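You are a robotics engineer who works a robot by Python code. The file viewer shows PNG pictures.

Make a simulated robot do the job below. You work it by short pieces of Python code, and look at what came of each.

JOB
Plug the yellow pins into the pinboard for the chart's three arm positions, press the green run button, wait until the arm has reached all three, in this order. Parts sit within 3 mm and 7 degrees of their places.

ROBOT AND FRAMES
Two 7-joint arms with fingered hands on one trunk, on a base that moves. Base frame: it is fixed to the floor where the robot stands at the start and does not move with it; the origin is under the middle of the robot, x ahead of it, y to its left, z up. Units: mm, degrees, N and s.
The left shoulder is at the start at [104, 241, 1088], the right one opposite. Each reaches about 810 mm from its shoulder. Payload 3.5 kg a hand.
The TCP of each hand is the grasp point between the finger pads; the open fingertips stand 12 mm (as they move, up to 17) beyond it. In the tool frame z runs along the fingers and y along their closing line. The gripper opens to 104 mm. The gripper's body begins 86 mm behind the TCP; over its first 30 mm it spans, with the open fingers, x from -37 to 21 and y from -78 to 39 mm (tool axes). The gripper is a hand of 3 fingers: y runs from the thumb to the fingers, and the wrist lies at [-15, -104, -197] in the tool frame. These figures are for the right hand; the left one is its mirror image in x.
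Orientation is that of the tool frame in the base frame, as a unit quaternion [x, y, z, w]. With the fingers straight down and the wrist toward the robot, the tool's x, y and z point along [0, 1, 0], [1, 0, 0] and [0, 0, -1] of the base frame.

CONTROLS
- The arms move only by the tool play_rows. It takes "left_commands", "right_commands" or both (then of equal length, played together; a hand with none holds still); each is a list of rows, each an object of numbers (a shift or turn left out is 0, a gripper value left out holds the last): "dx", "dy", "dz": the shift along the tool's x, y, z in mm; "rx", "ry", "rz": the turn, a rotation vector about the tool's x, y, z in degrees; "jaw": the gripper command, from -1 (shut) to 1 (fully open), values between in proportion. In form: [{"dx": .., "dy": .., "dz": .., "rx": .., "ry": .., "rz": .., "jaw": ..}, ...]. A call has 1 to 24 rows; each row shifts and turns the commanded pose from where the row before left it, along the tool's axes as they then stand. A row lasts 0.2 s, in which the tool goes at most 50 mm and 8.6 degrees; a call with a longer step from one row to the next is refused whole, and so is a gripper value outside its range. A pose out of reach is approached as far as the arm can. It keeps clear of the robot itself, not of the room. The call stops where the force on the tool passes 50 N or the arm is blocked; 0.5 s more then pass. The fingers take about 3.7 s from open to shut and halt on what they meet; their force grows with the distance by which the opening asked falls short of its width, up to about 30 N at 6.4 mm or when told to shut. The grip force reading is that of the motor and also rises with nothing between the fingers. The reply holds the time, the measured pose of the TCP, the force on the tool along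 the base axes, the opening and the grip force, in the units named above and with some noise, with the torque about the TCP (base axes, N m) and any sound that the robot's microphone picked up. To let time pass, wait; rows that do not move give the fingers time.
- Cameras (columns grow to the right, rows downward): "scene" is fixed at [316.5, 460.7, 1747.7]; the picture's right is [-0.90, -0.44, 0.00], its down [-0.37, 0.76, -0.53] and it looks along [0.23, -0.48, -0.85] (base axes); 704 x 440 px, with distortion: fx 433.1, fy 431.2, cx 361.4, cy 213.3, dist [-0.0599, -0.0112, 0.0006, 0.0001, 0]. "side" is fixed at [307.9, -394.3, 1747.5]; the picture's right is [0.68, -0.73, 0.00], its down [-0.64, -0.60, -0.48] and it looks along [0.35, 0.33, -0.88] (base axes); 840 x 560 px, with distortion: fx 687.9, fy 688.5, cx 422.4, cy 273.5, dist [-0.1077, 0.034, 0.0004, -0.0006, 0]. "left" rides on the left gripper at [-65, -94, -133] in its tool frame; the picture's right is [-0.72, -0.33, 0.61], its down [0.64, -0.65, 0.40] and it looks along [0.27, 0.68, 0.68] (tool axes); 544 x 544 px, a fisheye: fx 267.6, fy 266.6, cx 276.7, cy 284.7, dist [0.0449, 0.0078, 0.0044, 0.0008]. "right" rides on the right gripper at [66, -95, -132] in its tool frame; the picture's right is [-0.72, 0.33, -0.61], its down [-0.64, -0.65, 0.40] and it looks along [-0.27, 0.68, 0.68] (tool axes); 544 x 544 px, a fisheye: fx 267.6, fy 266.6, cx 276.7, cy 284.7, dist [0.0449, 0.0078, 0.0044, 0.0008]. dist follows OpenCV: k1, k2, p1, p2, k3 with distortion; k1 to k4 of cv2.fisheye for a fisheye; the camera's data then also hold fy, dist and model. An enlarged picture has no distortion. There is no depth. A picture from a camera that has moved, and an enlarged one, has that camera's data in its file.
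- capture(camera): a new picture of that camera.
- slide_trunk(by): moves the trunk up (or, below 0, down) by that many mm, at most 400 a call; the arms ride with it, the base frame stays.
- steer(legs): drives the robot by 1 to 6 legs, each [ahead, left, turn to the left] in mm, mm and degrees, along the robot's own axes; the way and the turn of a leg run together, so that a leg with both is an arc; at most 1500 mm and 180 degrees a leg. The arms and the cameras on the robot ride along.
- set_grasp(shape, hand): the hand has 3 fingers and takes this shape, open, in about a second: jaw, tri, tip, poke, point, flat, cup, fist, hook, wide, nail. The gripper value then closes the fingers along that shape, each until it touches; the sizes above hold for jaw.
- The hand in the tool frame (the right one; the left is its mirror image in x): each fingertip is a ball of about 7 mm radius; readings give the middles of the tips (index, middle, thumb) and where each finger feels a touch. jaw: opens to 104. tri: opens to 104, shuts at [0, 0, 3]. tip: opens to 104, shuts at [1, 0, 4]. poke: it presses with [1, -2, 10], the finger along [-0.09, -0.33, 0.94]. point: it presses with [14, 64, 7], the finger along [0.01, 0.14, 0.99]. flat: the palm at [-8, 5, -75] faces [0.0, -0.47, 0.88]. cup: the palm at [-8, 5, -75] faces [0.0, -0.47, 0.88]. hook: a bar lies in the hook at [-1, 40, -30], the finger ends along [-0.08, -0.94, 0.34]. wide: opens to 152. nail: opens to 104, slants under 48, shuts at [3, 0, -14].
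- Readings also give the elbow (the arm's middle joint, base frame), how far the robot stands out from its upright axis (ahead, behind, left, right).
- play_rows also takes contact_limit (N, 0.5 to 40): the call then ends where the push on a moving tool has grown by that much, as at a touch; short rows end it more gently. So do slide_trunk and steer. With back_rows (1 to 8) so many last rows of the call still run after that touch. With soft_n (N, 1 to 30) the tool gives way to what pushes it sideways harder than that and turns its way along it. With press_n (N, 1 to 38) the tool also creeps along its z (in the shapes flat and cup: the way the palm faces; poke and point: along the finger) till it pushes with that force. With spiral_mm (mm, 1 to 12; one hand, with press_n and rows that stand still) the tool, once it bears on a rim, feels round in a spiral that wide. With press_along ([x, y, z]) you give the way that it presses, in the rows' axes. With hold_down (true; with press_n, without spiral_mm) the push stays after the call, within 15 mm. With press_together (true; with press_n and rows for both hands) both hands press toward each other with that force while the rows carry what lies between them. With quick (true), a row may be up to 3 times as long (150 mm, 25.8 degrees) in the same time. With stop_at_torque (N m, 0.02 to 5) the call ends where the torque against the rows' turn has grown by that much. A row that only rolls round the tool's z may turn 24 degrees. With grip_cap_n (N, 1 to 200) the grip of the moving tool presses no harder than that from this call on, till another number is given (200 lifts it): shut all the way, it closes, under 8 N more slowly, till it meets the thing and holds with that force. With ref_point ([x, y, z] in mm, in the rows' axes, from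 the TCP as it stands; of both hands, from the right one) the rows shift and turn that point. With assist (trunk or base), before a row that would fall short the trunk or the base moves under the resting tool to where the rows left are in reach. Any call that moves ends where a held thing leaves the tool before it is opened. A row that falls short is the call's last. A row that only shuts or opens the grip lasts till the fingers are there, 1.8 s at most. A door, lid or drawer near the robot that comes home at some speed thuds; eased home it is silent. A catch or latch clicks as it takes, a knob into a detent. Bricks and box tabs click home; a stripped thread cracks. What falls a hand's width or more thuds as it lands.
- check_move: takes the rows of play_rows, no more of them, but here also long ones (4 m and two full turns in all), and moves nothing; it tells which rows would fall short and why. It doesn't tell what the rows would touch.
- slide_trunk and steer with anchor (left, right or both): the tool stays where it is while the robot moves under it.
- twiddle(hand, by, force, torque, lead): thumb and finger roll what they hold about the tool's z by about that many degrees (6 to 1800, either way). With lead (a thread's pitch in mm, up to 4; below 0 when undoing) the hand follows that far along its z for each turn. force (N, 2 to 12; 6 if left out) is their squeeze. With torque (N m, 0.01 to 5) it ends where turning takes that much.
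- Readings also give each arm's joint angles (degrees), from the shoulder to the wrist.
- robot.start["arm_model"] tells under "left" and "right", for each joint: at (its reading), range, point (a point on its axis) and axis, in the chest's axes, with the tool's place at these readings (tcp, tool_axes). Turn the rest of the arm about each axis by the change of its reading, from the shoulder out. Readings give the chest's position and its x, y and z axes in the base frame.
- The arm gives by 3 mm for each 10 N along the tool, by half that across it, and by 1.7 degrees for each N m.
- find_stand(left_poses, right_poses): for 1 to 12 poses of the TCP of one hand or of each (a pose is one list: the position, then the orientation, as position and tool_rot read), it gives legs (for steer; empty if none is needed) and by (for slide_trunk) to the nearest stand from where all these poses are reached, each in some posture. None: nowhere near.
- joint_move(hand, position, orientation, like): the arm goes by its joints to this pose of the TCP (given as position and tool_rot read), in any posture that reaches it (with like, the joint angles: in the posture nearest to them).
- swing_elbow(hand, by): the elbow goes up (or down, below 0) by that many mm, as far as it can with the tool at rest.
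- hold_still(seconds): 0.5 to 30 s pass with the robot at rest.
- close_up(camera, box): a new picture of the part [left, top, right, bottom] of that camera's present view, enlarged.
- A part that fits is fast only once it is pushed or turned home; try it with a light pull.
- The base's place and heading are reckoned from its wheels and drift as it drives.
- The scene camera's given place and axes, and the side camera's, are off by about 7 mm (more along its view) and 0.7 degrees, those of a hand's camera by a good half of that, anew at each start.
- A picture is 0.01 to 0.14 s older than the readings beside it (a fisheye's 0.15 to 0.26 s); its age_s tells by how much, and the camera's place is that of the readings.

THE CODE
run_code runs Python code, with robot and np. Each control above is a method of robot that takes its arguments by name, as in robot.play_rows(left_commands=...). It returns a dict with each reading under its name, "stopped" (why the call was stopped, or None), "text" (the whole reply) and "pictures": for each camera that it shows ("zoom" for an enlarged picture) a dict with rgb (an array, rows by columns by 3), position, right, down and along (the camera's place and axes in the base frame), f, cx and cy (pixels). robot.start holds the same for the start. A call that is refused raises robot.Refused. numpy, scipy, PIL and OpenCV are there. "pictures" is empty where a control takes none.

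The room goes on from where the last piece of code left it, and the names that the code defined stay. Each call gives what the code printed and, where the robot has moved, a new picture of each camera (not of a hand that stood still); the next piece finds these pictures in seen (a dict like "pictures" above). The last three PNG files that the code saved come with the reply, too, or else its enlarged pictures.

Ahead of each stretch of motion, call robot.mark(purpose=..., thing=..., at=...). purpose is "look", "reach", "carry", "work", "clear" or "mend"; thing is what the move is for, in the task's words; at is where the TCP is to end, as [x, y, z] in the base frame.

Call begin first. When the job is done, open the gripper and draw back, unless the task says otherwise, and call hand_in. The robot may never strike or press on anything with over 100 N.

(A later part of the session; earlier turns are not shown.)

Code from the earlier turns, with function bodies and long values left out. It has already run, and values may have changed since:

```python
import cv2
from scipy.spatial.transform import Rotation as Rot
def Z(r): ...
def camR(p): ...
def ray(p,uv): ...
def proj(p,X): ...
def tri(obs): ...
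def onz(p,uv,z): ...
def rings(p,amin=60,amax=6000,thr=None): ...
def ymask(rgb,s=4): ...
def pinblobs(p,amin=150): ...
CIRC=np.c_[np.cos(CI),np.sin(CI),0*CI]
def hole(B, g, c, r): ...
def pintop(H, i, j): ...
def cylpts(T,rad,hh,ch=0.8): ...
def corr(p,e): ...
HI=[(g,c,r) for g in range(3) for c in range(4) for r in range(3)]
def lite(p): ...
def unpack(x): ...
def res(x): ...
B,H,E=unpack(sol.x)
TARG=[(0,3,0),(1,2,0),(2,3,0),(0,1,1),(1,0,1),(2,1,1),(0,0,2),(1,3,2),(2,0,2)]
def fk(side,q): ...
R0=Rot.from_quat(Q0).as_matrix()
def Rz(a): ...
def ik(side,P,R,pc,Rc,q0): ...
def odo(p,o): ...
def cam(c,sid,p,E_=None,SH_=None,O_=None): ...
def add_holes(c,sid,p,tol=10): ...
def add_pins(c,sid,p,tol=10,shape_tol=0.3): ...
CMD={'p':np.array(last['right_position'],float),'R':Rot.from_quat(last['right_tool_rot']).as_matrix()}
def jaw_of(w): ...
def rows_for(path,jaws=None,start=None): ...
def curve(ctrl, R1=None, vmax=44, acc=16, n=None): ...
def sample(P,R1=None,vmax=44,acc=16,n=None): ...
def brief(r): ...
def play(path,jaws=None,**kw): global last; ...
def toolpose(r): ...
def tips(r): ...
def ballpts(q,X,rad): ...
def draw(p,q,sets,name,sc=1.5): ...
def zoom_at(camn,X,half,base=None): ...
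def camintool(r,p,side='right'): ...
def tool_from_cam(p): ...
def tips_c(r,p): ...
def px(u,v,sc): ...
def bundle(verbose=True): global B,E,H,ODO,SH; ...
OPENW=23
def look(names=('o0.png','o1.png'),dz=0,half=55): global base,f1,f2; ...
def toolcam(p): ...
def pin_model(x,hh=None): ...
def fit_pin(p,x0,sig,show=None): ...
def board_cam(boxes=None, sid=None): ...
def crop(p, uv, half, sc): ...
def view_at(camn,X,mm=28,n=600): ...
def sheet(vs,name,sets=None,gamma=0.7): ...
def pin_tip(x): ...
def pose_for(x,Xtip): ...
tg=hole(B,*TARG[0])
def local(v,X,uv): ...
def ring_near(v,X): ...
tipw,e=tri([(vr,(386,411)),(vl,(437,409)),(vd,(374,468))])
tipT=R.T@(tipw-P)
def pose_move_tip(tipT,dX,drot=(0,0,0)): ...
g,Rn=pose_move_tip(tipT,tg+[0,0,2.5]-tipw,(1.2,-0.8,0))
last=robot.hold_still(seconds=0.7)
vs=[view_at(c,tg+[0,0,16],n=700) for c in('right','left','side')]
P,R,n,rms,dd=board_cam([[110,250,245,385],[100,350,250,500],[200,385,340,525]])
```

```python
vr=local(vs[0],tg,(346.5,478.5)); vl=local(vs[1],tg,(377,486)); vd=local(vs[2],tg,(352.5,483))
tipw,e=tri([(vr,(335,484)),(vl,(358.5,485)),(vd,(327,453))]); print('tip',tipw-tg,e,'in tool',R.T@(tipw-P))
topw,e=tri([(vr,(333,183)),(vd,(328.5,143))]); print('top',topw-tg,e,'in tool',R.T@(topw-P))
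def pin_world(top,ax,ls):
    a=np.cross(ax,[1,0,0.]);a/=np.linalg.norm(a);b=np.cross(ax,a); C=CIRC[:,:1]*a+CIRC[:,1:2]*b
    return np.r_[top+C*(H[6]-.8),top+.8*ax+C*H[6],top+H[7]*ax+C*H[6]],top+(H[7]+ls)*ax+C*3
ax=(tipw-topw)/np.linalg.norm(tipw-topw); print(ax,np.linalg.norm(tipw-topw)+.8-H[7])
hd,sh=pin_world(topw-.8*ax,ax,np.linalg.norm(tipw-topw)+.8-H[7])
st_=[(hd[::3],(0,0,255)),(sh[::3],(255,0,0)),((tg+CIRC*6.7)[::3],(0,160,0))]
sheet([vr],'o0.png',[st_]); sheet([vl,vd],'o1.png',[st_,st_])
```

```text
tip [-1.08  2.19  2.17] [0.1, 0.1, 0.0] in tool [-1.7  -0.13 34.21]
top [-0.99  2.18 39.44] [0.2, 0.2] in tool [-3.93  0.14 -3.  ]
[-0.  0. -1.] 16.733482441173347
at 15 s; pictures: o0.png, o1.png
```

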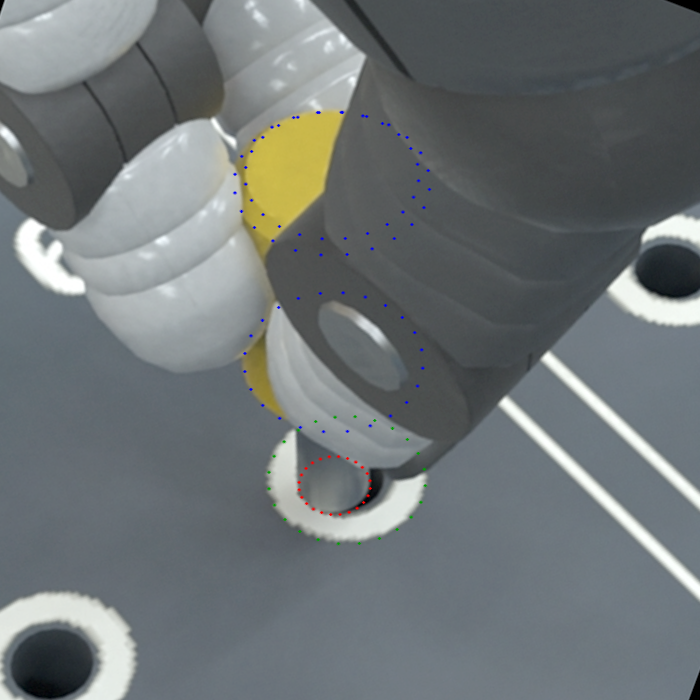

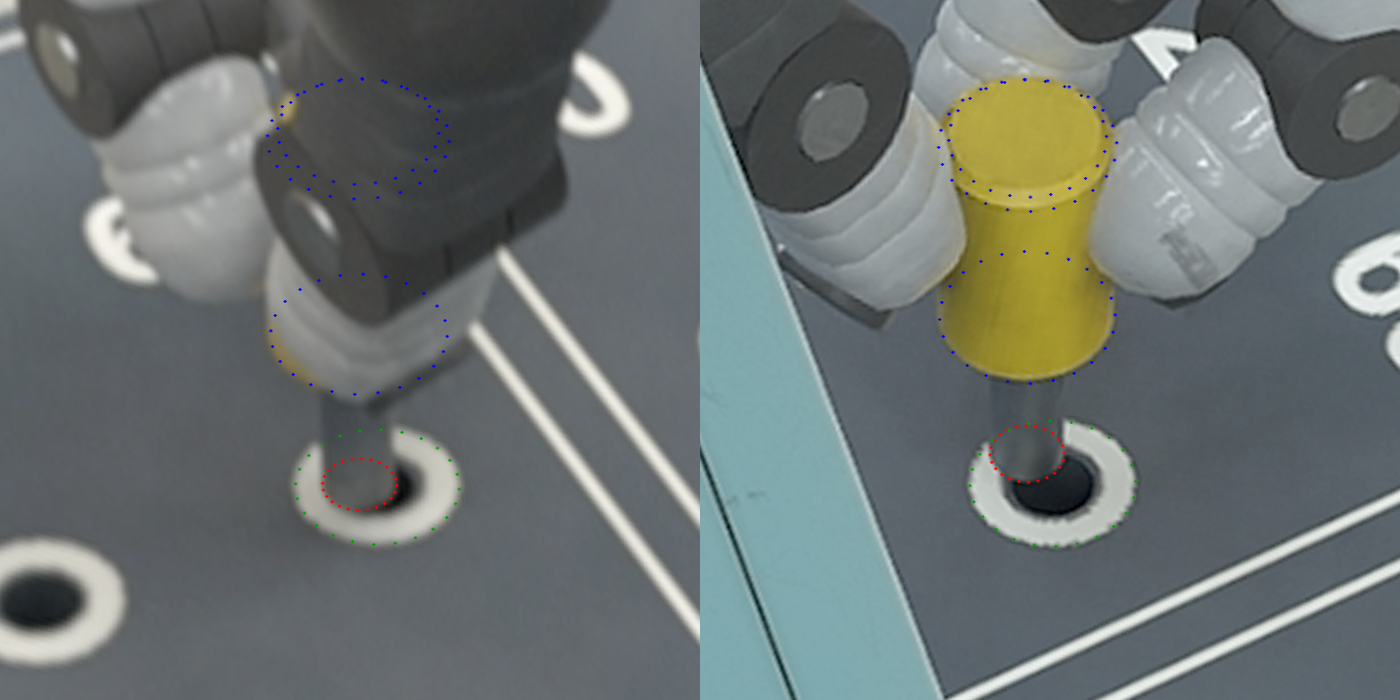

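```python
LS=16.7; tipT=R.T@(tipw-P)
d=tg-tipw; p1=CMD['p']+[d[0],d[1],0]; z_seat=CMD['p'][2]+d[2]-LS
robot.mark(purpose='carry',thing='yellow pin',at=[float(p1[0]),float(p1[1]),float(z_seat)])
path=[(p1,CMD['R']),(p1-[0,0,.7],CMD['R'])]+[(p1-[0,0,z],CMD['R']) for z in (2.2,4,6,8,8,8)]
play(path,contact_limit=4)
vs=[view_at(c,tg+[0,0,16],n=700) for c in('right','left','side')]
sheet(vs[:1],'o0.png');sheet(vs[1:],'o1.png')
P,R,n,rms,dd=board_cam([[110,250,245,385],[100,350,250,500],[200,385,340,525]]); print(P,n,rms,dd,'minus cmd',P-CMD['p'],np.degrees(Rot.from_matrix(R@CMD['R'].T).as_rotvec()))
print('tip vs hole',P+R@tipT-tg)
```

```text
t 17.3 pos [703.6, 240.0, 912.5] rot err [-3.24 -0.16 -0.16] F [-0.1, -0.2, -0.3] M [0.02, -0.02, -0.01] w 4.0 g 14.8 tips [[7.0, 5.1, 4.9], [-11.0, 9.5, 4.3], [1.1, -9.5, 2.6]] stopped None
    left_mean force : [0.0, -0.13, 0.51]
    right_mean force : [-0.47, -0.24, -0.22]
    right_touch : [[3.2, 4.8, 3.8], [-7.3, 7.0, 3.7], [-0.9, -4.8, 2.5]]
    right joints allow a turn about the tool's z of : [90.0, -120.0]
[702.25 239.35 912.9 ] 25 0.14298973705647544 [-0.44 -0.52  0.74] minus cmd [-2.45 -2.27  1.04] [-0.15 -0.02 -0.22]
tip vs hole [ 0.64  0.74 -6.34]
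at 17 s; pictures: scene, right, side, o0.png, o1.png
```

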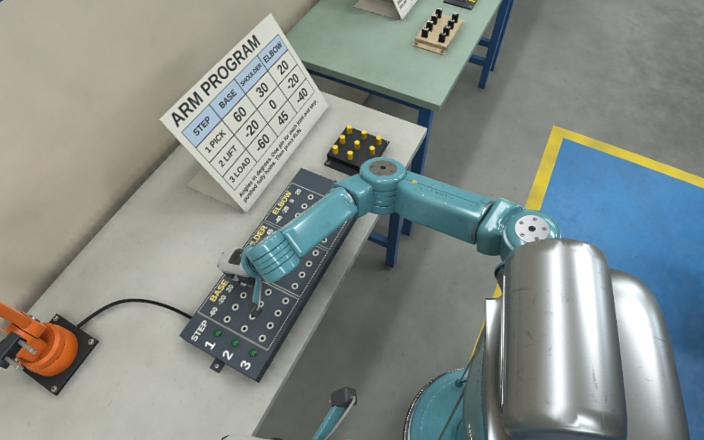

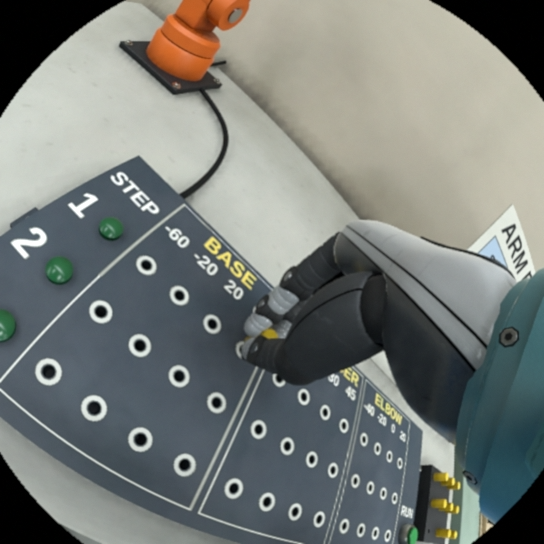

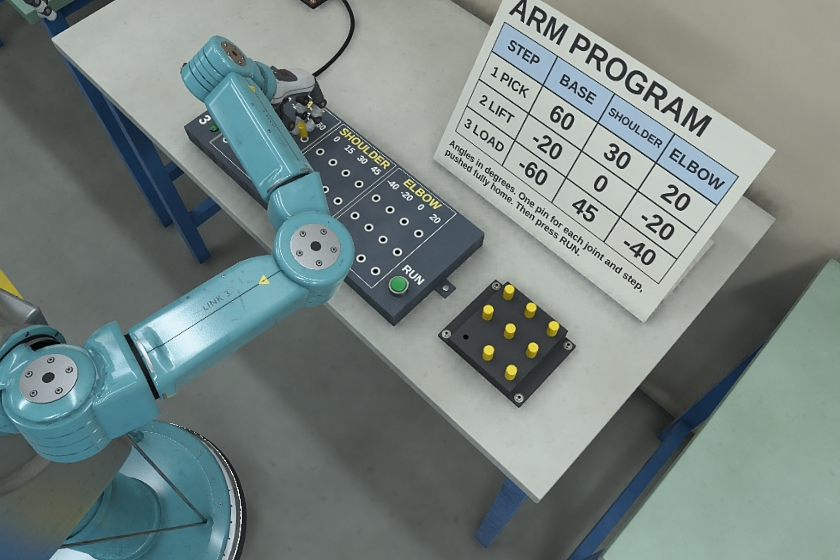

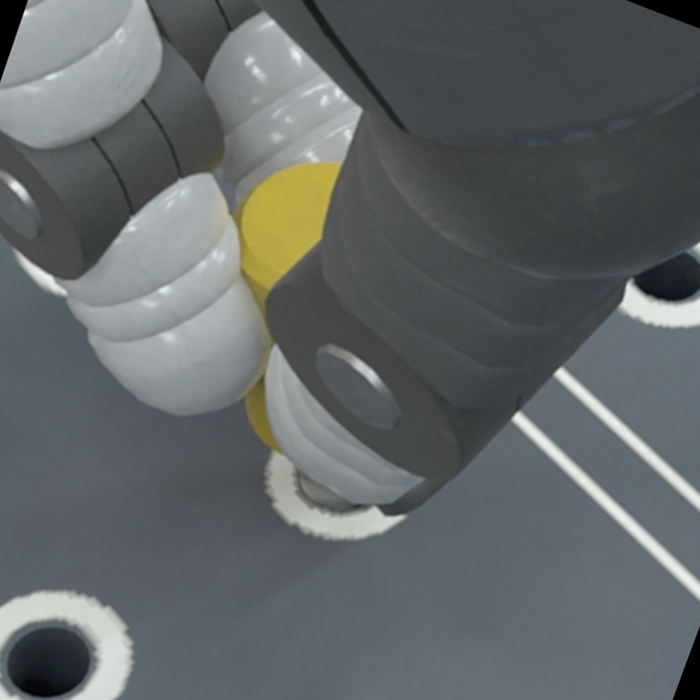

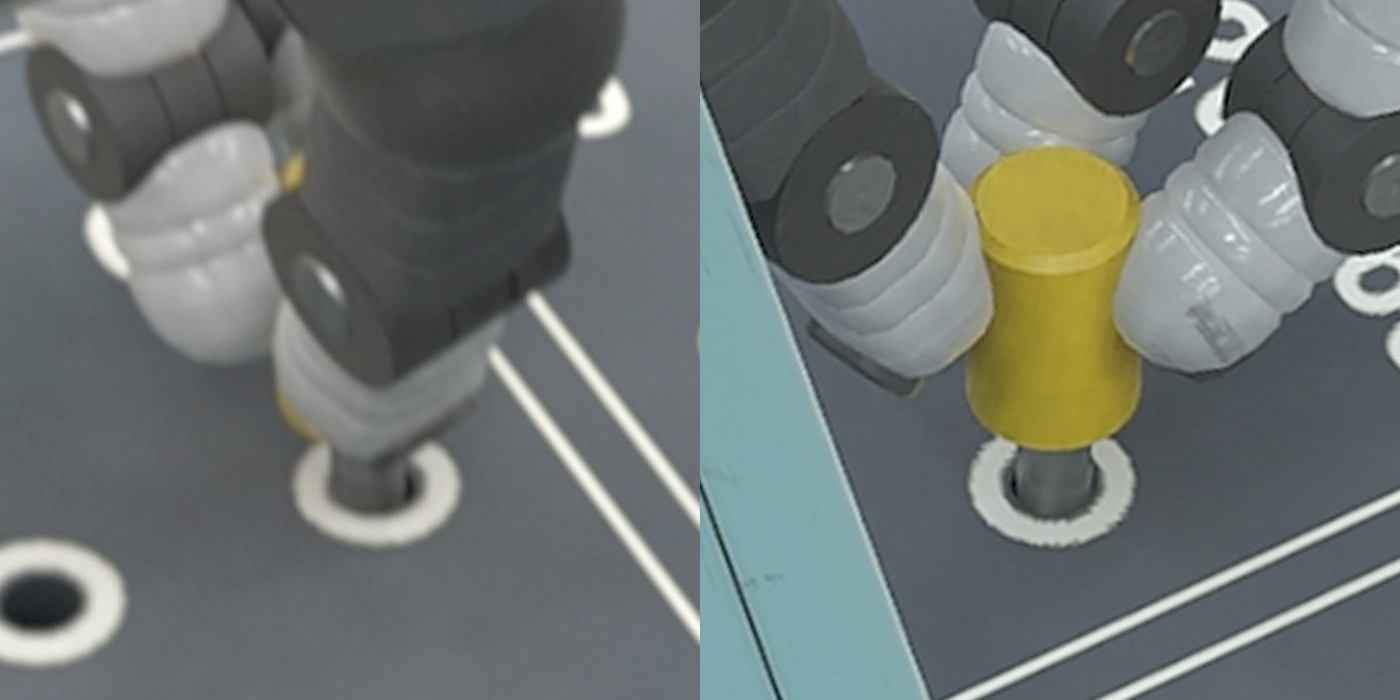

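```python
def play(path,jaws=None,**kw):
    global last
    off=np.array(last['right_position'])-CMD['p']-np.array([0,0,.3*max(0,last['right_wrist_force'][2]-1)])
    last=robot.play_rows(right_commands=rows_for(path,jaws),**kw)
    CMD['p'],CMD['R']=np.array(path[-1][0],float),path[-1][1]
    if last['stopped']:
        CMD['p']=np.array(last['right_position'])-off-np.array([0,0,.3*last['right_wrist_force'][2]])
    brief(last); return last
p1=CMD['p']+[-.2,-.4,0]
robot.mark(purpose='work',thing='yellow pin',at=[float(p1[0]),float(p1[1]),float(z_seat)])
play([(p1-[0,0,z],CMD['R']) for z in (2.5,5,7.5,9.5,11,12.3,13.5,13.5,13.5)],contact_limit=8)
print([l for l in last['text'].split('\n') if not l.startswith(('left','right_','chest','trunk','stands','robot'))])
vs=[view_at(c,tg+[0,0,12],n=700) for c in('right','left','side')]
sheet(vs[:1],'o0.png');sheet(vs[1:],'o1.png')
P,R,n,rms,dd=board_cam([[110,250,245,385],[100,350,250,500],[200,385,340,525]]); print(P,n,rms,dd,'minus cmd',P-CMD['p'],np.degrees(Rot.from_matrix(R@CMD['R'].T).as_rotvec()))
print('tip vs hole',P+R@tipT-tg)
```

```text
t 19.5 pos [703.9, 239.1, 901.5] rot err [-3.16 -0.24 -0.16] F [-1.1, 1.9, 3.8] M [0.02, 0.0, -0.01] w 4.0 g 14.9 tips [[5.3, 5.2, 4.1], [-12.6, 9.0, 3.5], [1.1, -9.5, 2.6]] stopped None
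    left_mean force : [-0.03, -0.09, 0.1]
    right_mean force : [-1.3, 1.12, 3.37]
    right_touch : [[1.5, 3.1, 3.8], [-8.9, 6.4, 3.6], [-1.0, -4.8, 2.9]]
    right joints allow a turn about the tool's z of : [90.0, -120.0]
['clock: 19.5', "right joints allow a turn about the tool's z of: [90.0, -120.0]"]
[702.38 238.56 901.78] 24 0.11153119153795175 [-0.75 -0.28  0.63] minus cmd [-2.13 -2.65  3.42] [ 0.01  0.02 -0.23]
tip vs hole [  0.74   0.05 -17.47]
at 20 s; pictures: scene, right, side, o0.png, o1.png
```

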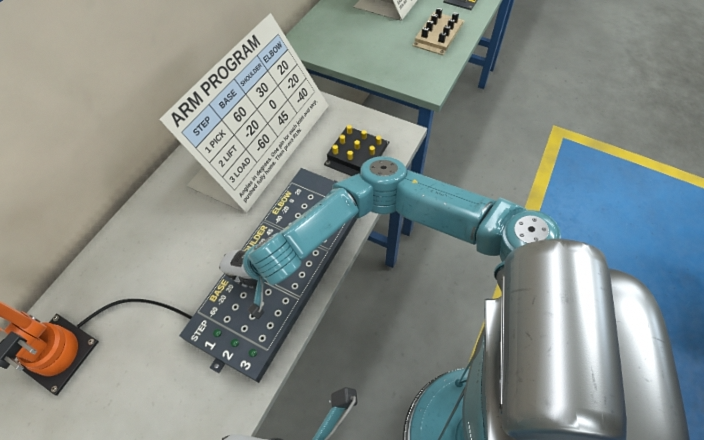

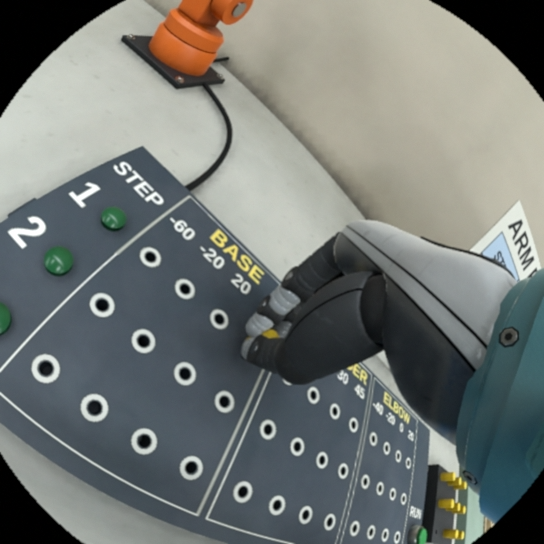

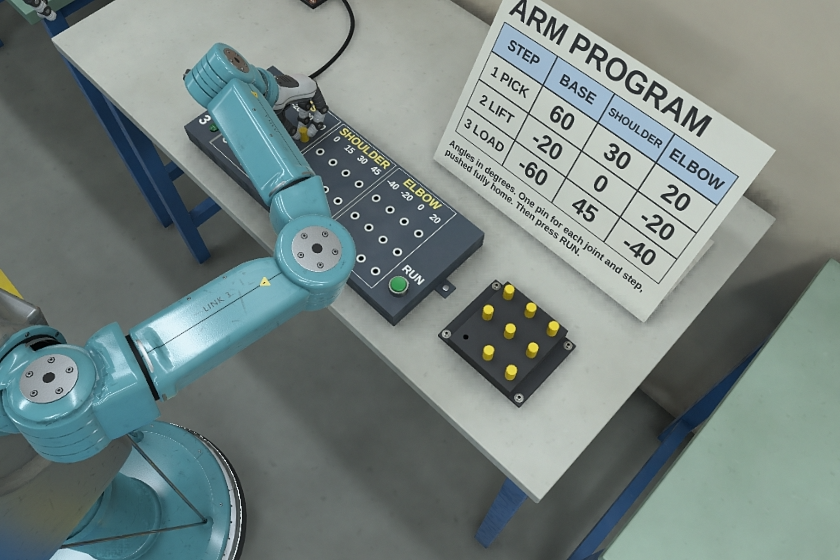

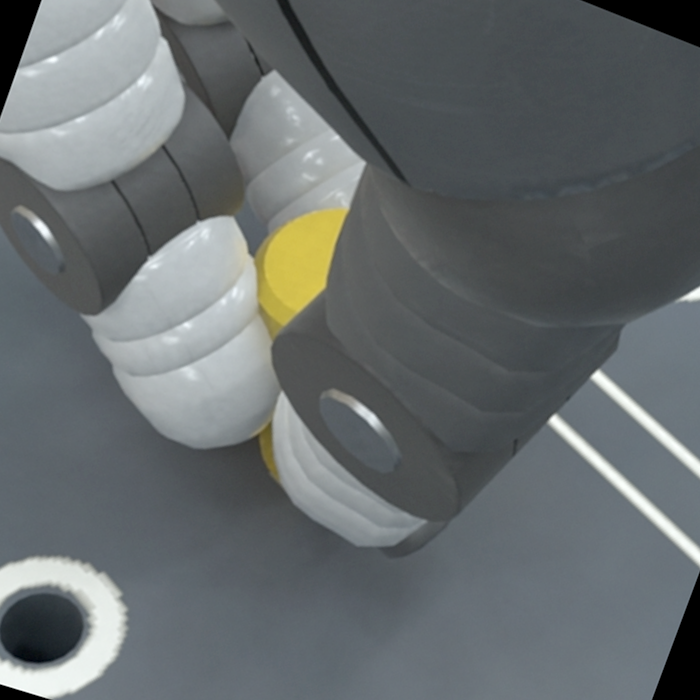

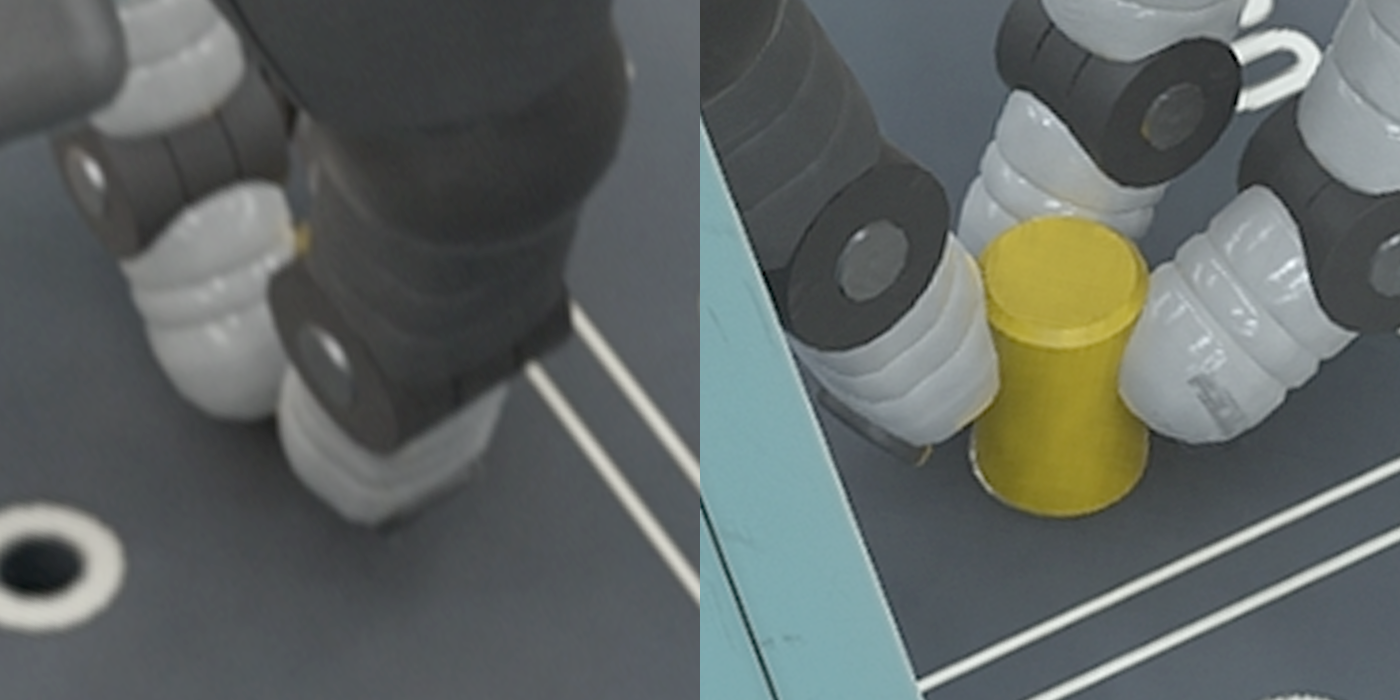

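```python
p1=CMD['p'].copy()
play([(p1+[-.1*z,.1*z,-z],CMD['R']) for z in (1.2,2.4,2.4,2.4)],contact_limit=8)
vs=[view_at(c,tg+[0,0,12],n=700) for c in('right','side')]
sheet(vs,'o1.png')
P,R,n,rms,dd=board_cam([[110,250,245,385],[100,350,250,500],[200,385,340,525]]); print(P,n,rms,dd,'minus cmd',P-CMD['p'],np.degrees(Rot.from_matrix(R@CMD['R'].T).as_rotvec()))
print('tip vs hole',P+R@tipT-tg)
```

```text
t 20.5 pos [703.9, 239.3, 901.1] rot err [-3.24 -0.32 -0.32] F [-1.5, 0.7, 6.8] M [0.0, -0.01, 0.01] w 4.7 g 15.0 tips [[5.3, 5.2, 4.1], [-12.6, 9.0, 3.5], [0.1, -10.0, 2.7]] stopped None
    left_mean force : [-0.25, 0.03, 0.22]
    right_mean force : [-0.54, 0.32, 7.27]
    right_touch : [[1.4, 4.1, 4.5], [-7.9, 5.9, 3.2], [-1.9, -5.2, 1.9]]
    right joints allow a turn about the tool's z of : [90.0, -120.0]
[702.4  238.74 901.35] 24 0.11778731744381206 [-0.57 -0.57  0.68] minus cmd [-1.86 -2.72  5.39] [-0.   -0.13 -0.32]
tip vs hole [  0.85   0.21 -17.89]
at 21 s; pictures: scene, side, o1.png
```

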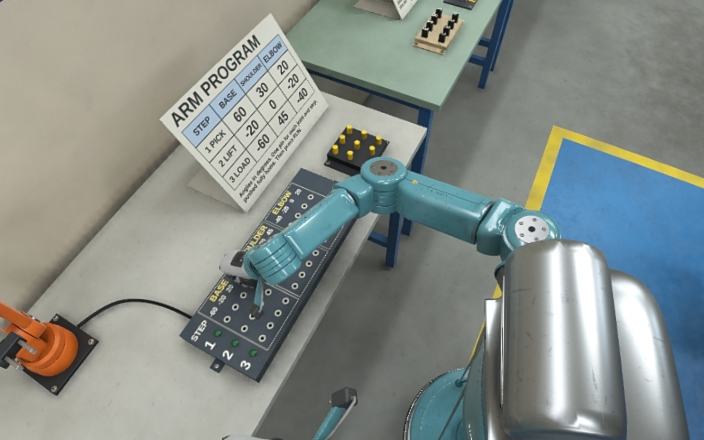

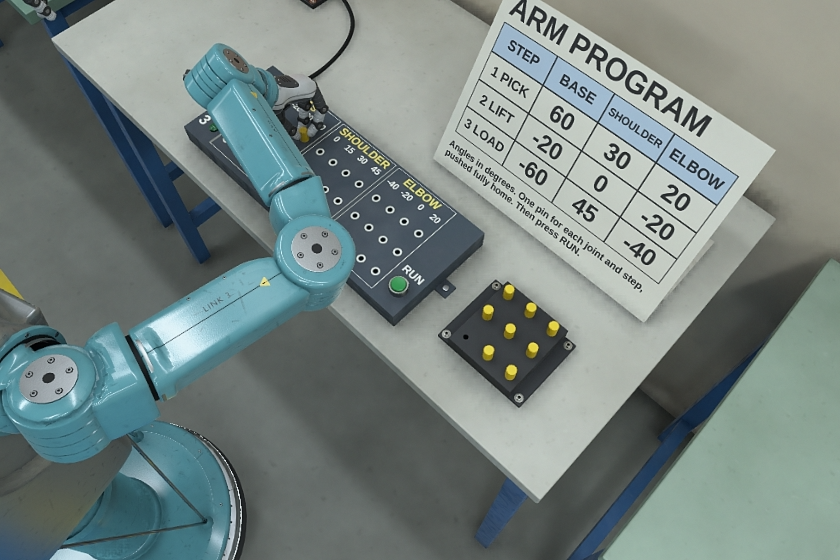

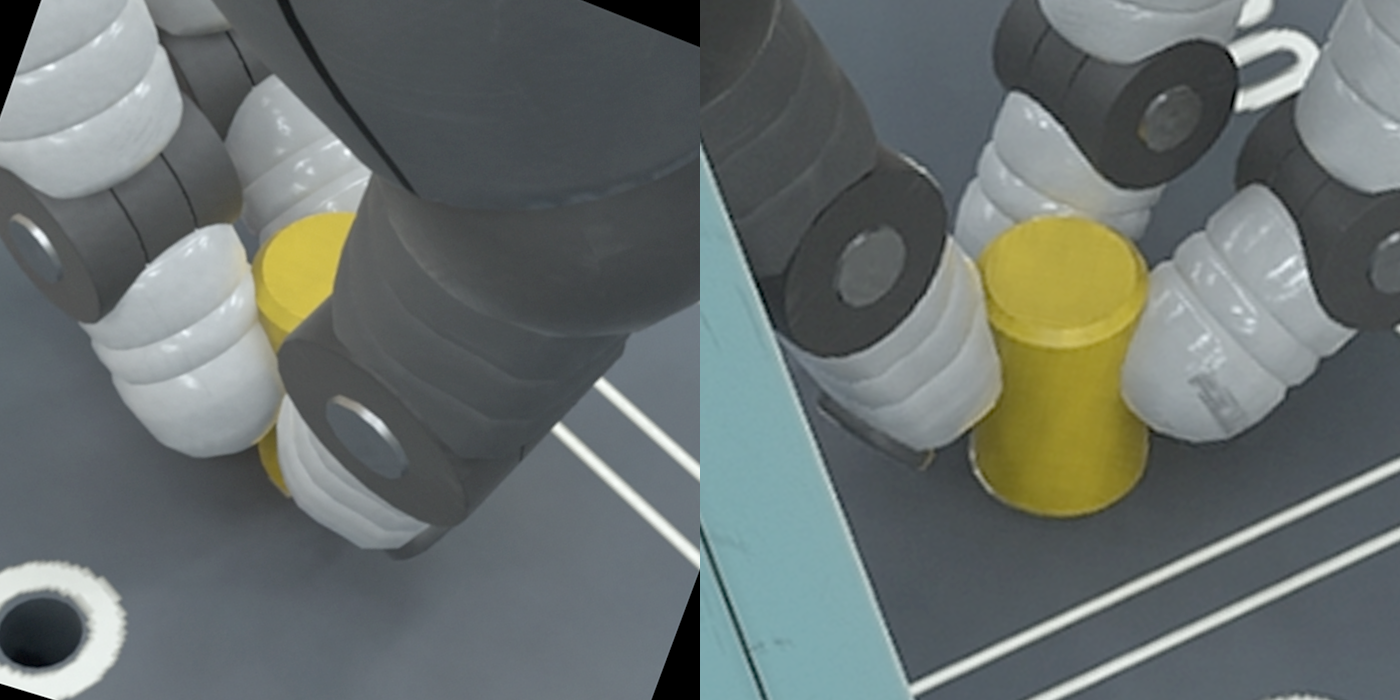

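```python
def still(n=2): return lambda path: path+[path[-1]]*n
def arch(goal,R1,up0,up1,zt,vmax=44,acc=11):
    # straight up, over at height zt with round corners, straight down
    p0=CMD['p']; g=np.array(goal,float); a=p0+[0,0,up0]; b=g+[0,0,up1]
    h=(g-p0)*[1,1,0]; L=np.linalg.norm(h); u=h/L; r=min(70,L/2)
    A=np.array([a[0],a[1],zt]); Bq=np.array([b[0],b[1],zt]); t=np.linspace(0,1,80)[:,None]
    qb=lambda x,y,z:(1-t)**2*x+2*t*(1-t)*y+t*t*z
    P=np.r_[p0+(a-p0)*t,qb(a,A,A+u*r)[1:],qb(Bq-u*r,Bq,b)[1:],(b+(g-b)*t)[1:]]
    s=np.r_[0,np.cumsum(np.linalg.norm(np.diff(P,axis=0),axis=1))]; Ls=s[-1]
    ramp=[4,9,14,22,32]
    for m in range(4,23):
        v=np.array([min(ramp[i] if i<5 else vmax,ramp[m-1-i] if m-1-i<5 else vmax) for i in range(m)],float)
        if v.sum()>=Ls: break
    ss=np.cumsum(v)/v.sum()*Ls; rv=Rot.from_matrix(CMD['R'].T@R1).as_rotvec()
    return [(np.array([np.interp(x,s,P[:,i]) for i in range(3)]),CMD['R']@Rot.from_rotvec(rv*np.clip((x-up0)/(Ls-up0-up1),0,1)).as_matrix()) for x in ss]
OFFH=np.array([-2,-1.2,-1.5]); GP=np.array([-0.8,0.6,-3.8]); HOV=22
def fl(v): return [float(x) for x in v]
def release(back):
    robot.mark(purpose='clear',thing='yellow pin',at=fl(CMD['p']+[0,0,back+22]))
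    play([(CMD['p']+[0,0,back],CMD['R'])]*2,[None,jaw_of(OPENW)])
def to_pin(ij):
    global Tn
    Tn=pintop(H,*ij); g=Tn-R0@GP-OFFH
    robot.mark(purpose='reach',thing='yellow pin',at=fl(g))
    path=arch(g+[0,0,HOV],R0,20,5,952); path+=[path[-1]]*2
    c=robot.check_move(right_commands=rows_for(path))['text']; assert 'every row is in reach' in c,c
    play(path)
def meas_pin():
    global xpin
    P,R,n,rms,dd=board_cam(hole_boxes()); print('tool',P,n,round(rms,2),'minus cmd',P-CMD['p'],'rot',np.degrees(Rot.from_matrix(R@R0.T).as_rotvec()))
    x0=np.r_[R.T@(Tn-P),0,0]; f=zoom_at('right',Tn-[0,0,8],48)
    xpin,fr=fit_pin(f,x0,[2,2,.15,.2,.2],'o0.png'); print('pin expected',x0[:3],'seen',xpin[:3],round(fr,2))
def hole_boxes():
    b=robot.capture(camera='right')['pictures']['right']; q=cam('right','x',b)
    HP=np.array([hole(B,*h) for h in HI]); uv=proj(q,HP); D=np.linalg.norm(HP-tool_from_cam(b)[0],axis=1)
    hand=np.array([[238,345],[243,315],[285,265],[345,215],[544,240],[544,544],[470,500],[455,435],[385,355],[330,385],[280,388]],np.float32)
    ok=[i for i in np.argsort(D) if uv[i].min()>12 and uv[i].max()<532 and np.linalg.norm(uv[i]-[277,285])<300 and cv2.pointPolygonTest(hand,tuple(map(float,uv[i])),True)<-6]
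    boxes=[]
    while ok and len(boxes)<3:
        c=uv[ok[0]]; near=[i for i in ok if np.abs(uv[i]-c).max()<115]; m=np.clip(uv[near].mean(0),c-58,c+58); m=np.clip(m,75,469)
        boxes.append([int(m[0]-75),int(m[1]-75),int(m[0]+75),int(m[1]+75)]); ok=[i for i in ok[1:] if np.abs(uv[i]-m).max()>62]
    return boxes
release(4.0)
vs=[view_at(c,tg+[0,0,12],n=700) for c in('right','side')]; sheet(vs,'o1.png')
assert last['right_gripper_width']>20
to_pin((0,1)); meas_pin()
```

```text
t 22.0 pos [703.3, 239.9, 899.8] rot err [-3.24 -0.16 -0.24] F [-0.2, 1.1, -0.9] M [0.03, 0.02, -0.02] w 25.8 g 0.1 tips [[6.2, 18.8, 3.9], [-11.2, 19.2, 3.9], [-0.3, -19.8, 2.2]] stopped None
    right joints allow a turn about the tool's z of : [90.0, -120.0]
t 26.1 pos [669.5, -179.6, 919.8] rot err [ 0.   -0.16  0.16] F [0.2, 0.2, 0.6] M [0.02, 0.02, 0.04] w 26.3 g 0.1 tips [[6.2, 18.8, 3.9], [-11.2, 19.2, 3.9], [-0.3, -19.8, 2.2]] stopped None
    left_mean force : [0.34, 0.2, -0.04]
    right_mean force : [0.3, 0.27, 0.05]
    right joints allow a turn about the tool's z of : [80.0, -110.0]
tool [ 666.85 -180.68  920.06] 11 0.07 minus cmd [-3.58 -2.8   1.29] rot [ 0.01 -0.03  0.12]
pin expected [ 0.8   2.17 20.99] seen [ 0.99  1.86 21.04] 0.84
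at 26 s; pictures: scene, right, side, o1.png, o0.png
```

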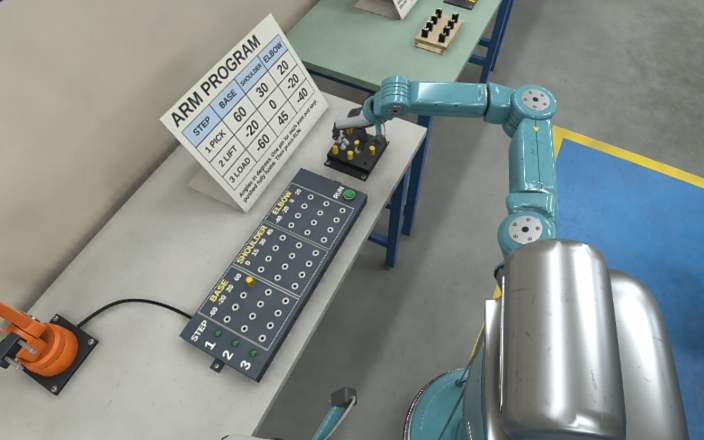

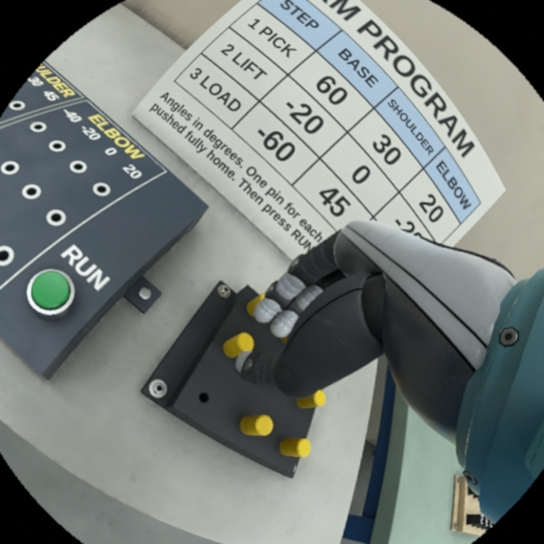

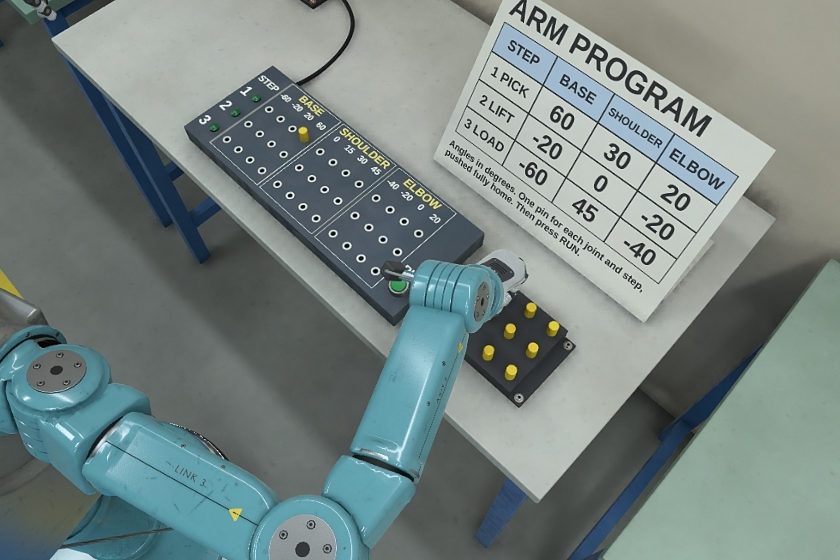

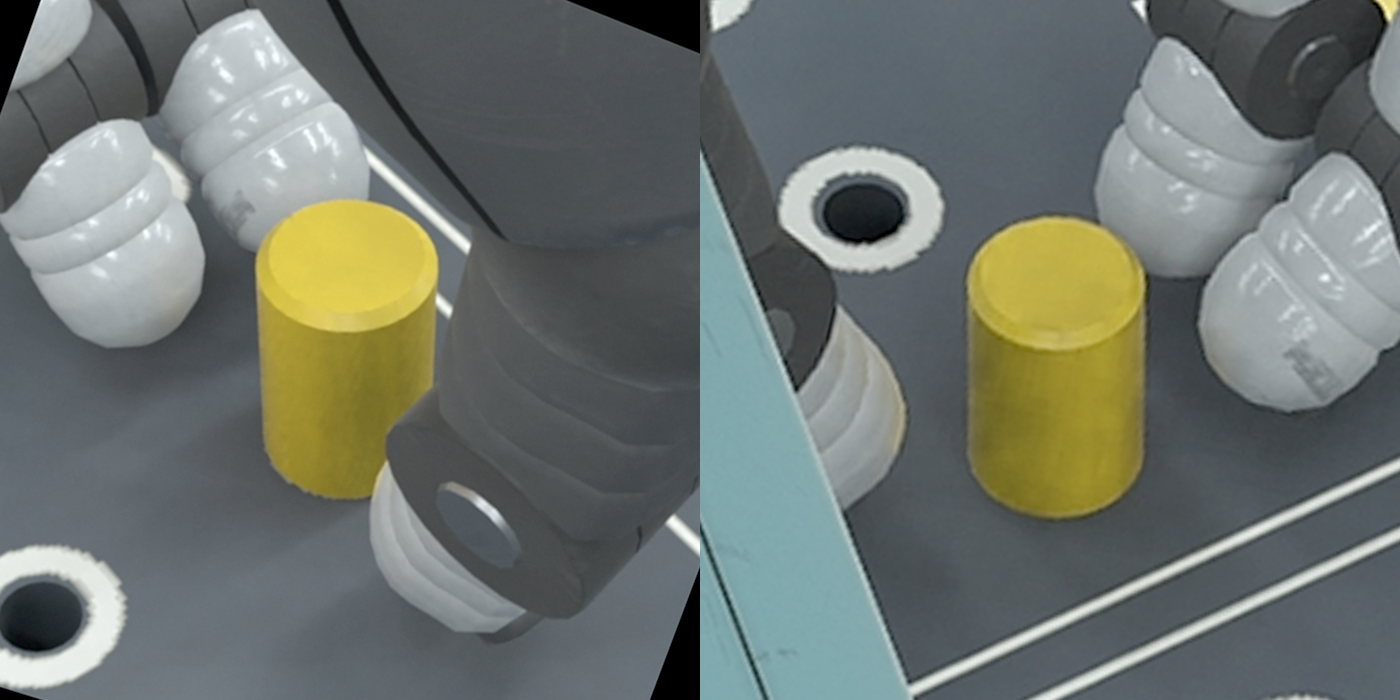

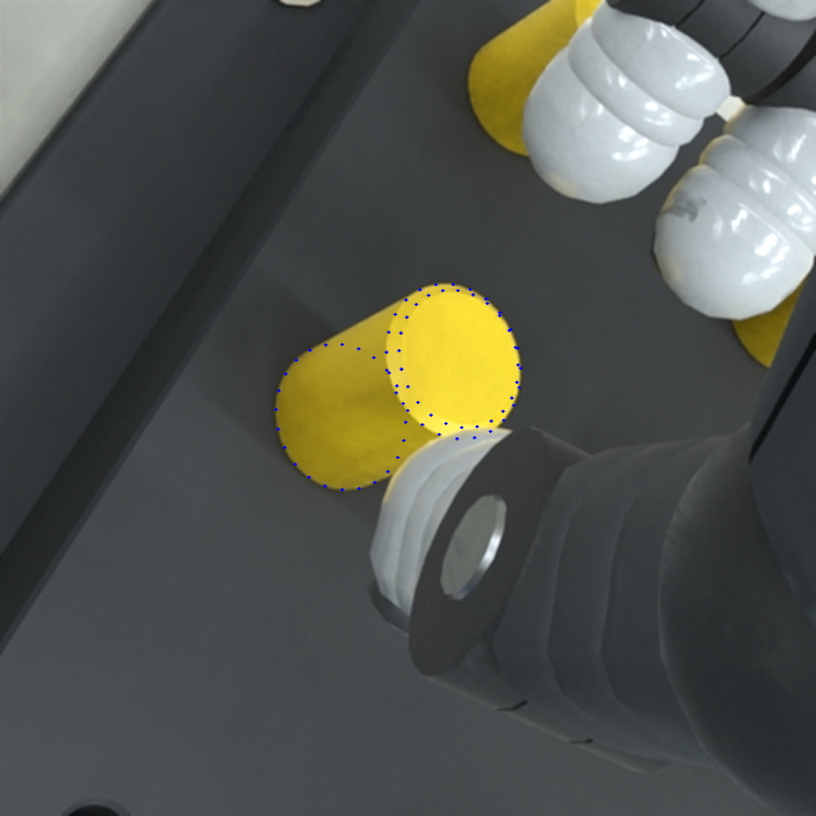

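```python
def grasp():
    global xpin,OFFH
    goal=CMD['p']+CMD['R']@(xpin[:3]-GP); h=CMD['p'][2]-goal[2]
    path=curve([goal+[0,0,h*.75],goal+[0,0,h*.4],goal],vmax=9,acc=4); path+=[path[-1]]
    play(path)
    P,R,n,rms,dd=board_cam(hole_boxes()); OFFH=P-CMD['p']; x0=np.r_[R.T@(Tn-P),0,0]
    xpin,fr=fit_pin(zoom_at('right',Tn-[0,0,8],48),x0,[2,2,.15,.2,.2]); print('OFFH',OFFH,'pin expected',x0[:3],'seen',xpin[:3],round(fr,2))
    assert np.abs(xpin[:3]-GP).max()<1.6
    play([(CMD['p'],CMD['R'])],-1,grip_cap_n=15)
grasp()
vs=[view_at(c,Tn-[0,0,10],n=700) for c in('right','scene')]; sheet(vs,'o1.png')
```

```text
t 27.5 pos [670.4, -177.1, 894.4] rot err [ 0.   -0.16  0.16] F [-0.2, -0.1, 0.1] M [-0.02, -0.04, 0.01] w 26.3 g 0.1 tips [[6.2, 18.8, 3.9], [-11.2, 19.2, 3.9], [-0.3, -19.8, 2.2]] stopped None
    right joints allow a turn about the tool's z of : [170.0, -110.0]
OFFH [-2.48 -2.08  1.25] pin expected [-1.71 -0.18 -3.89] seen [-1.64 -0.37 -3.59] 0.83
t 29.2 pos [670.2, -177.1, 894.2] rot err [ 0.   -0.16  0.16] F [0.2, 0.0, 0.7] M [0.02, -0.02, -0.01] w 3.8 g 10.3 tips [[7.0, 8.1, 5.1], [-10.7, 8.5, 3.2], [0.0, -12.4, 2.7]] stopped None
    left_mean force : [-0.01, -0.04, -0.01]
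    right_mean force : [-0.04, -0.02, 0.27]
    right_touch : [[2.7, 5.6, 5.2], [-6.6, 4.9, 4.3], [-1.2, -7.0, 2.7]]
    right joints allow a turn about the tool's z of : [170.0, -110.0]
at 29 s; pictures: scene, right, side, o1.png
```

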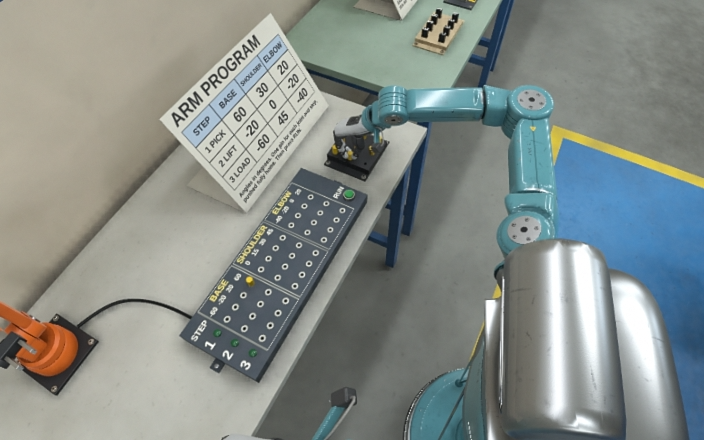

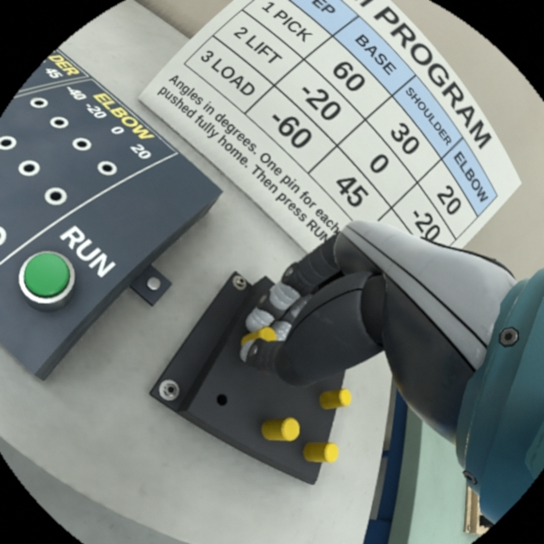

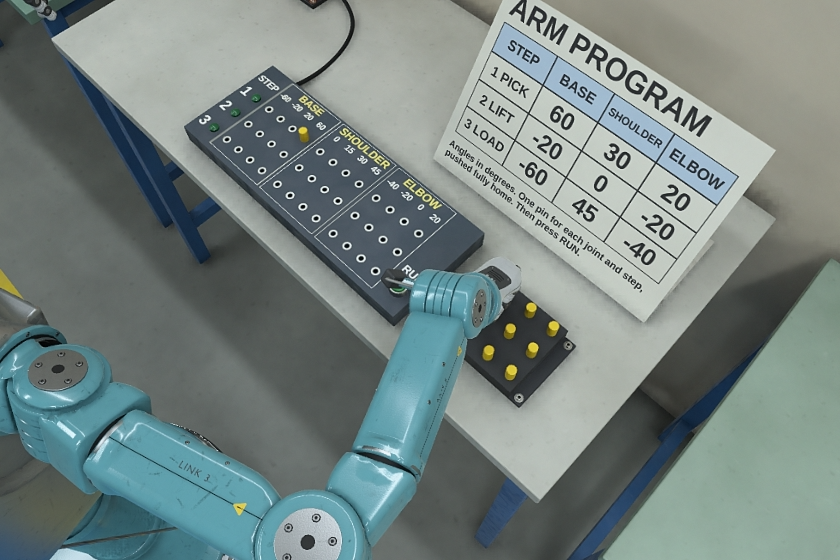

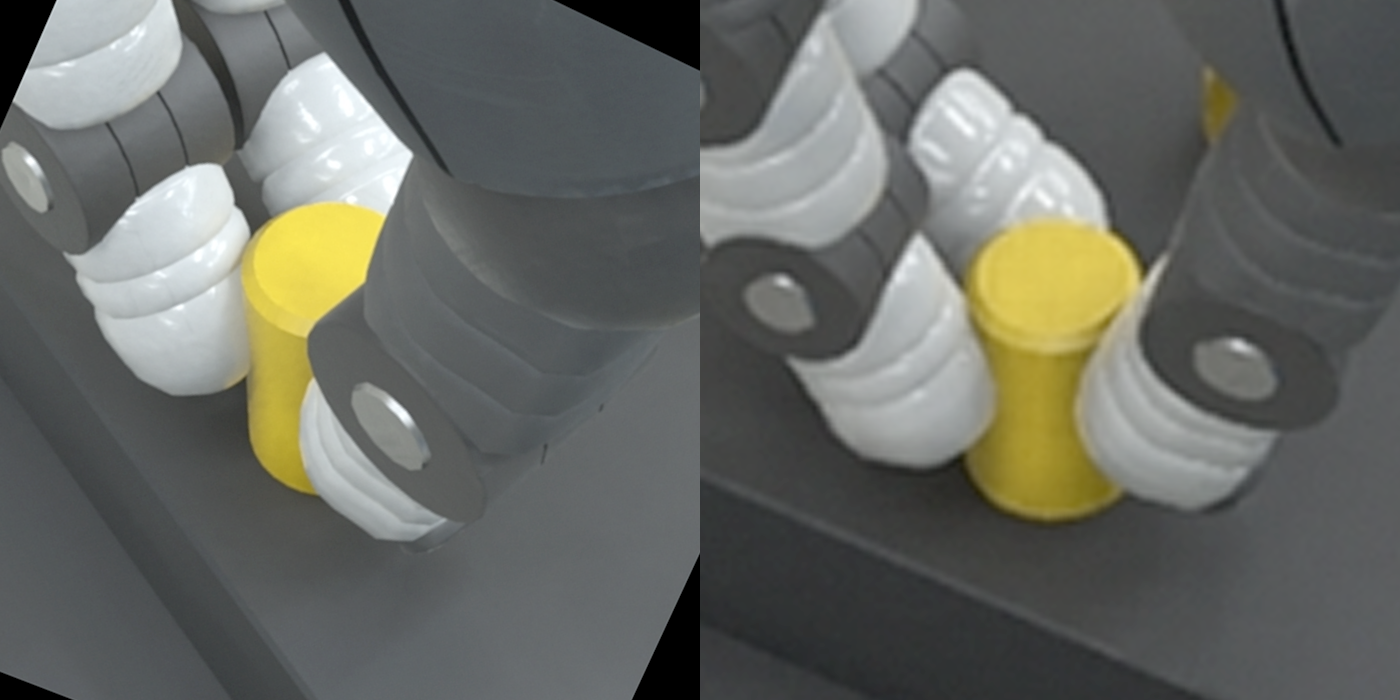

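```python
from scipy.ndimage import map_coordinates, gaussian_filter
OFFB=np.array([-2.6,-2.6,1.3]); HT=9
def carry(t):
    global tg
    tg=hole(B,*t); tip=np.array([xpin[0],xpin[1],xpin[2]+H[7]+LS]); g=tg+[0,0,HT]-R0@tip-OFFB
    robot.mark(purpose='carry',thing='yellow pin',at=fl(g-[0,0,HT+LS]))
    path=arch(g,R0,34,4,958); path+=[path[-1]]*2
    c=robot.check_move(right_commands=rows_for(path))['text']; assert 'every row is in reach' in c,c
    play(path,grip_cap_n=10)
def toolview(n=700,mm=24):
    b=robot.capture(camera='right')['pictures']['right']
    f=Z(robot.close_up(camera='right',box=[204,296,296,388])); q=toolcam(f); X=np.array([-2,0,20.])
    a=X-q['position']; D=np.linalg.norm(a); a/=D; r=np.cross(a,[0,0,-1.]); r/=np.linalg.norm(r); d=np.cross(a,r)
    v={'position':q['position'],'right':r,'down':d,'along':a,'f':n/2/mm*D,'cx':n/2,'cy':n/2}
    K=lambda p:np.array([[p['f'],0,p['cx']],[0,p['f'],p['cy']],[0,0,1]])
    v['rgb']=cv2.warpPerspective(f['rgb'],K(v)@camR(v)@np.linalg.inv(camR(q))@np.linalg.inv(K(q)),(n,n),flags=cv2.INTER_CUBIC); return v
def in_hand(v,ztop):
    im=gaussian_filter(v['rgb'].astype(float),(1.5,1.5,0)); rg=(im[...,0]+im[...,1])/2; Y=np.clip(((rg-im[...,2])/(rg+10)-.15)/.5,0,1)
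    r=v['right']; fw=np.cross([0,0,-1.],r); fw*=np.sign(fw@v['along'])
    arc=lambda a0,a1,n:(lambda a:np.cos(a)[:,None]*r+np.sin(a)[:,None]*fw)(np.radians(np.linspace(a0,a1,n)))
    def S(img,X): uv=proj(v,X); return map_coordinates(img,[uv[:,1],uv[:,0]],order=1)
    A=arc(180,360,25); N=np.r_[A,[-r]*8,[r]*3]; Pp=np.r_[A*3,[-r*3-[0,0,z] for z in np.linspace(.7,5.6,8)],[r*3-[0,0,z] for z in(.5,1,1.5)]]
    def sc_tip(T): 
        d=np.linalg.norm([S(im[...,k],T+Pp+N*.3)-S(im[...,k],T+Pp-N*.3) for k in range(3)],axis=0); return np.mean(np.tanh(d/18))
    def search(fn,c,rad):
        for st,rd in((.25,rad),(.05,.3)):
            g=np.arange(-rd,rd+1e-6,st); cand=[c+[a,b,0] for a in g for b in g]; s=[fn(x) for x in cand]; c=cand[int(np.argmax(s))]
        return c,max(s)
    L=H[7]+LS; tip,s1=search(sc_tip,np.array([-2,0,ztop+L]),4)
    A1=arc(70,172,20); A2=arc(180,232,10)
    def sc_top(T):
        lo=T+(tip-T)*H[7]/L; hi=T+(tip-T)*.8/L; Pq=np.r_[hi+A1*H[6],lo+A2*H[6]]; Nq=np.r_[A1,A2]
        return np.mean(S(Y,Pq-Nq*.25)-S(Y,Pq+Nq*.25))
    top,s2=search(sc_top,np.array([-2,0,ztop]),3.5)
    return top,tip,s1,s2
def meas_hand(cams=('side','scene')):
    global tipT,topT,P,R,tipw,axw
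    v=toolview(); topT,tipT,s1,s2=in_hand(v,xpin[2])
    P,R,n,rms,dd=board_cam(hole_boxes()); tipw=P+R@tipT; axw=R@(tipT-topT); axw/=np.linalg.norm(axw)
    print('top',topT,'tip',tipT,round(s1,2),round(s2,2),'| tool-cmd',P-CMD['p'],n,round(rms,2),'| tip-hole',tipw-tg,'axis deg',np.degrees(axw[:2]))
    hd,sh=pin_world(topT,R.T@axw,LS); ring=(tg+CIRC*6.7-P)@R
    sheet([v],'o0.png',[[(hd[::4],(0,0,255)),(sh[::4],(255,0,0)),(ring[::3],(0,160,0))]])
    hd,sh=pin_world(P+R@topT,axw,LS); st_=[(hd[::4],(0,0,255)),(sh[::4],(255,0,0)),((tg+CIRC*6.7)[::3],(0,160,0))]
    if cams: sheet([view_at(c,tg+[0,0,20],n=600) for c in cams],'o1.png',[st_]*len(cams))
carry(TARG[1]); meas_hand()
```

```text
t 32.9 pos [701.1, 138.6, 927.5] rot err [ 0.   -0.16  0.16] F [-0.9, -0.4, -0.3] M [-0.04, -0.03, 0.03] w 4.2 g 7.2 tips [[6.0, 8.7, 4.4], [-10.8, 6.7, 4.0], [0.6, -12.0, 3.2]] stopped None
    left_mean force : [0.21, -0.04, 0.05]
    right_mean force : [-0.1, 0.16, 0.32]
    right_touch : [[2.5, 5.2, 3.6], [-6.4, 5.3, 4.2], [-1.1, -7.4, 2.8]]
    right joints allow a turn about the tool's z of : [120.0, -140.0]
top [-1.75 -0.7  -3.59] tip [-0.85 -0.65 34.45] 0.93 0.78 | tool-cmd [-4.16 -4.19  0.59] 29 0.12 | tip-hole [-1.76 -0.86  8.29] axis deg [0.2  1.26]
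at 33 s; pictures: scene, right, side, o0.png, o1.png
```

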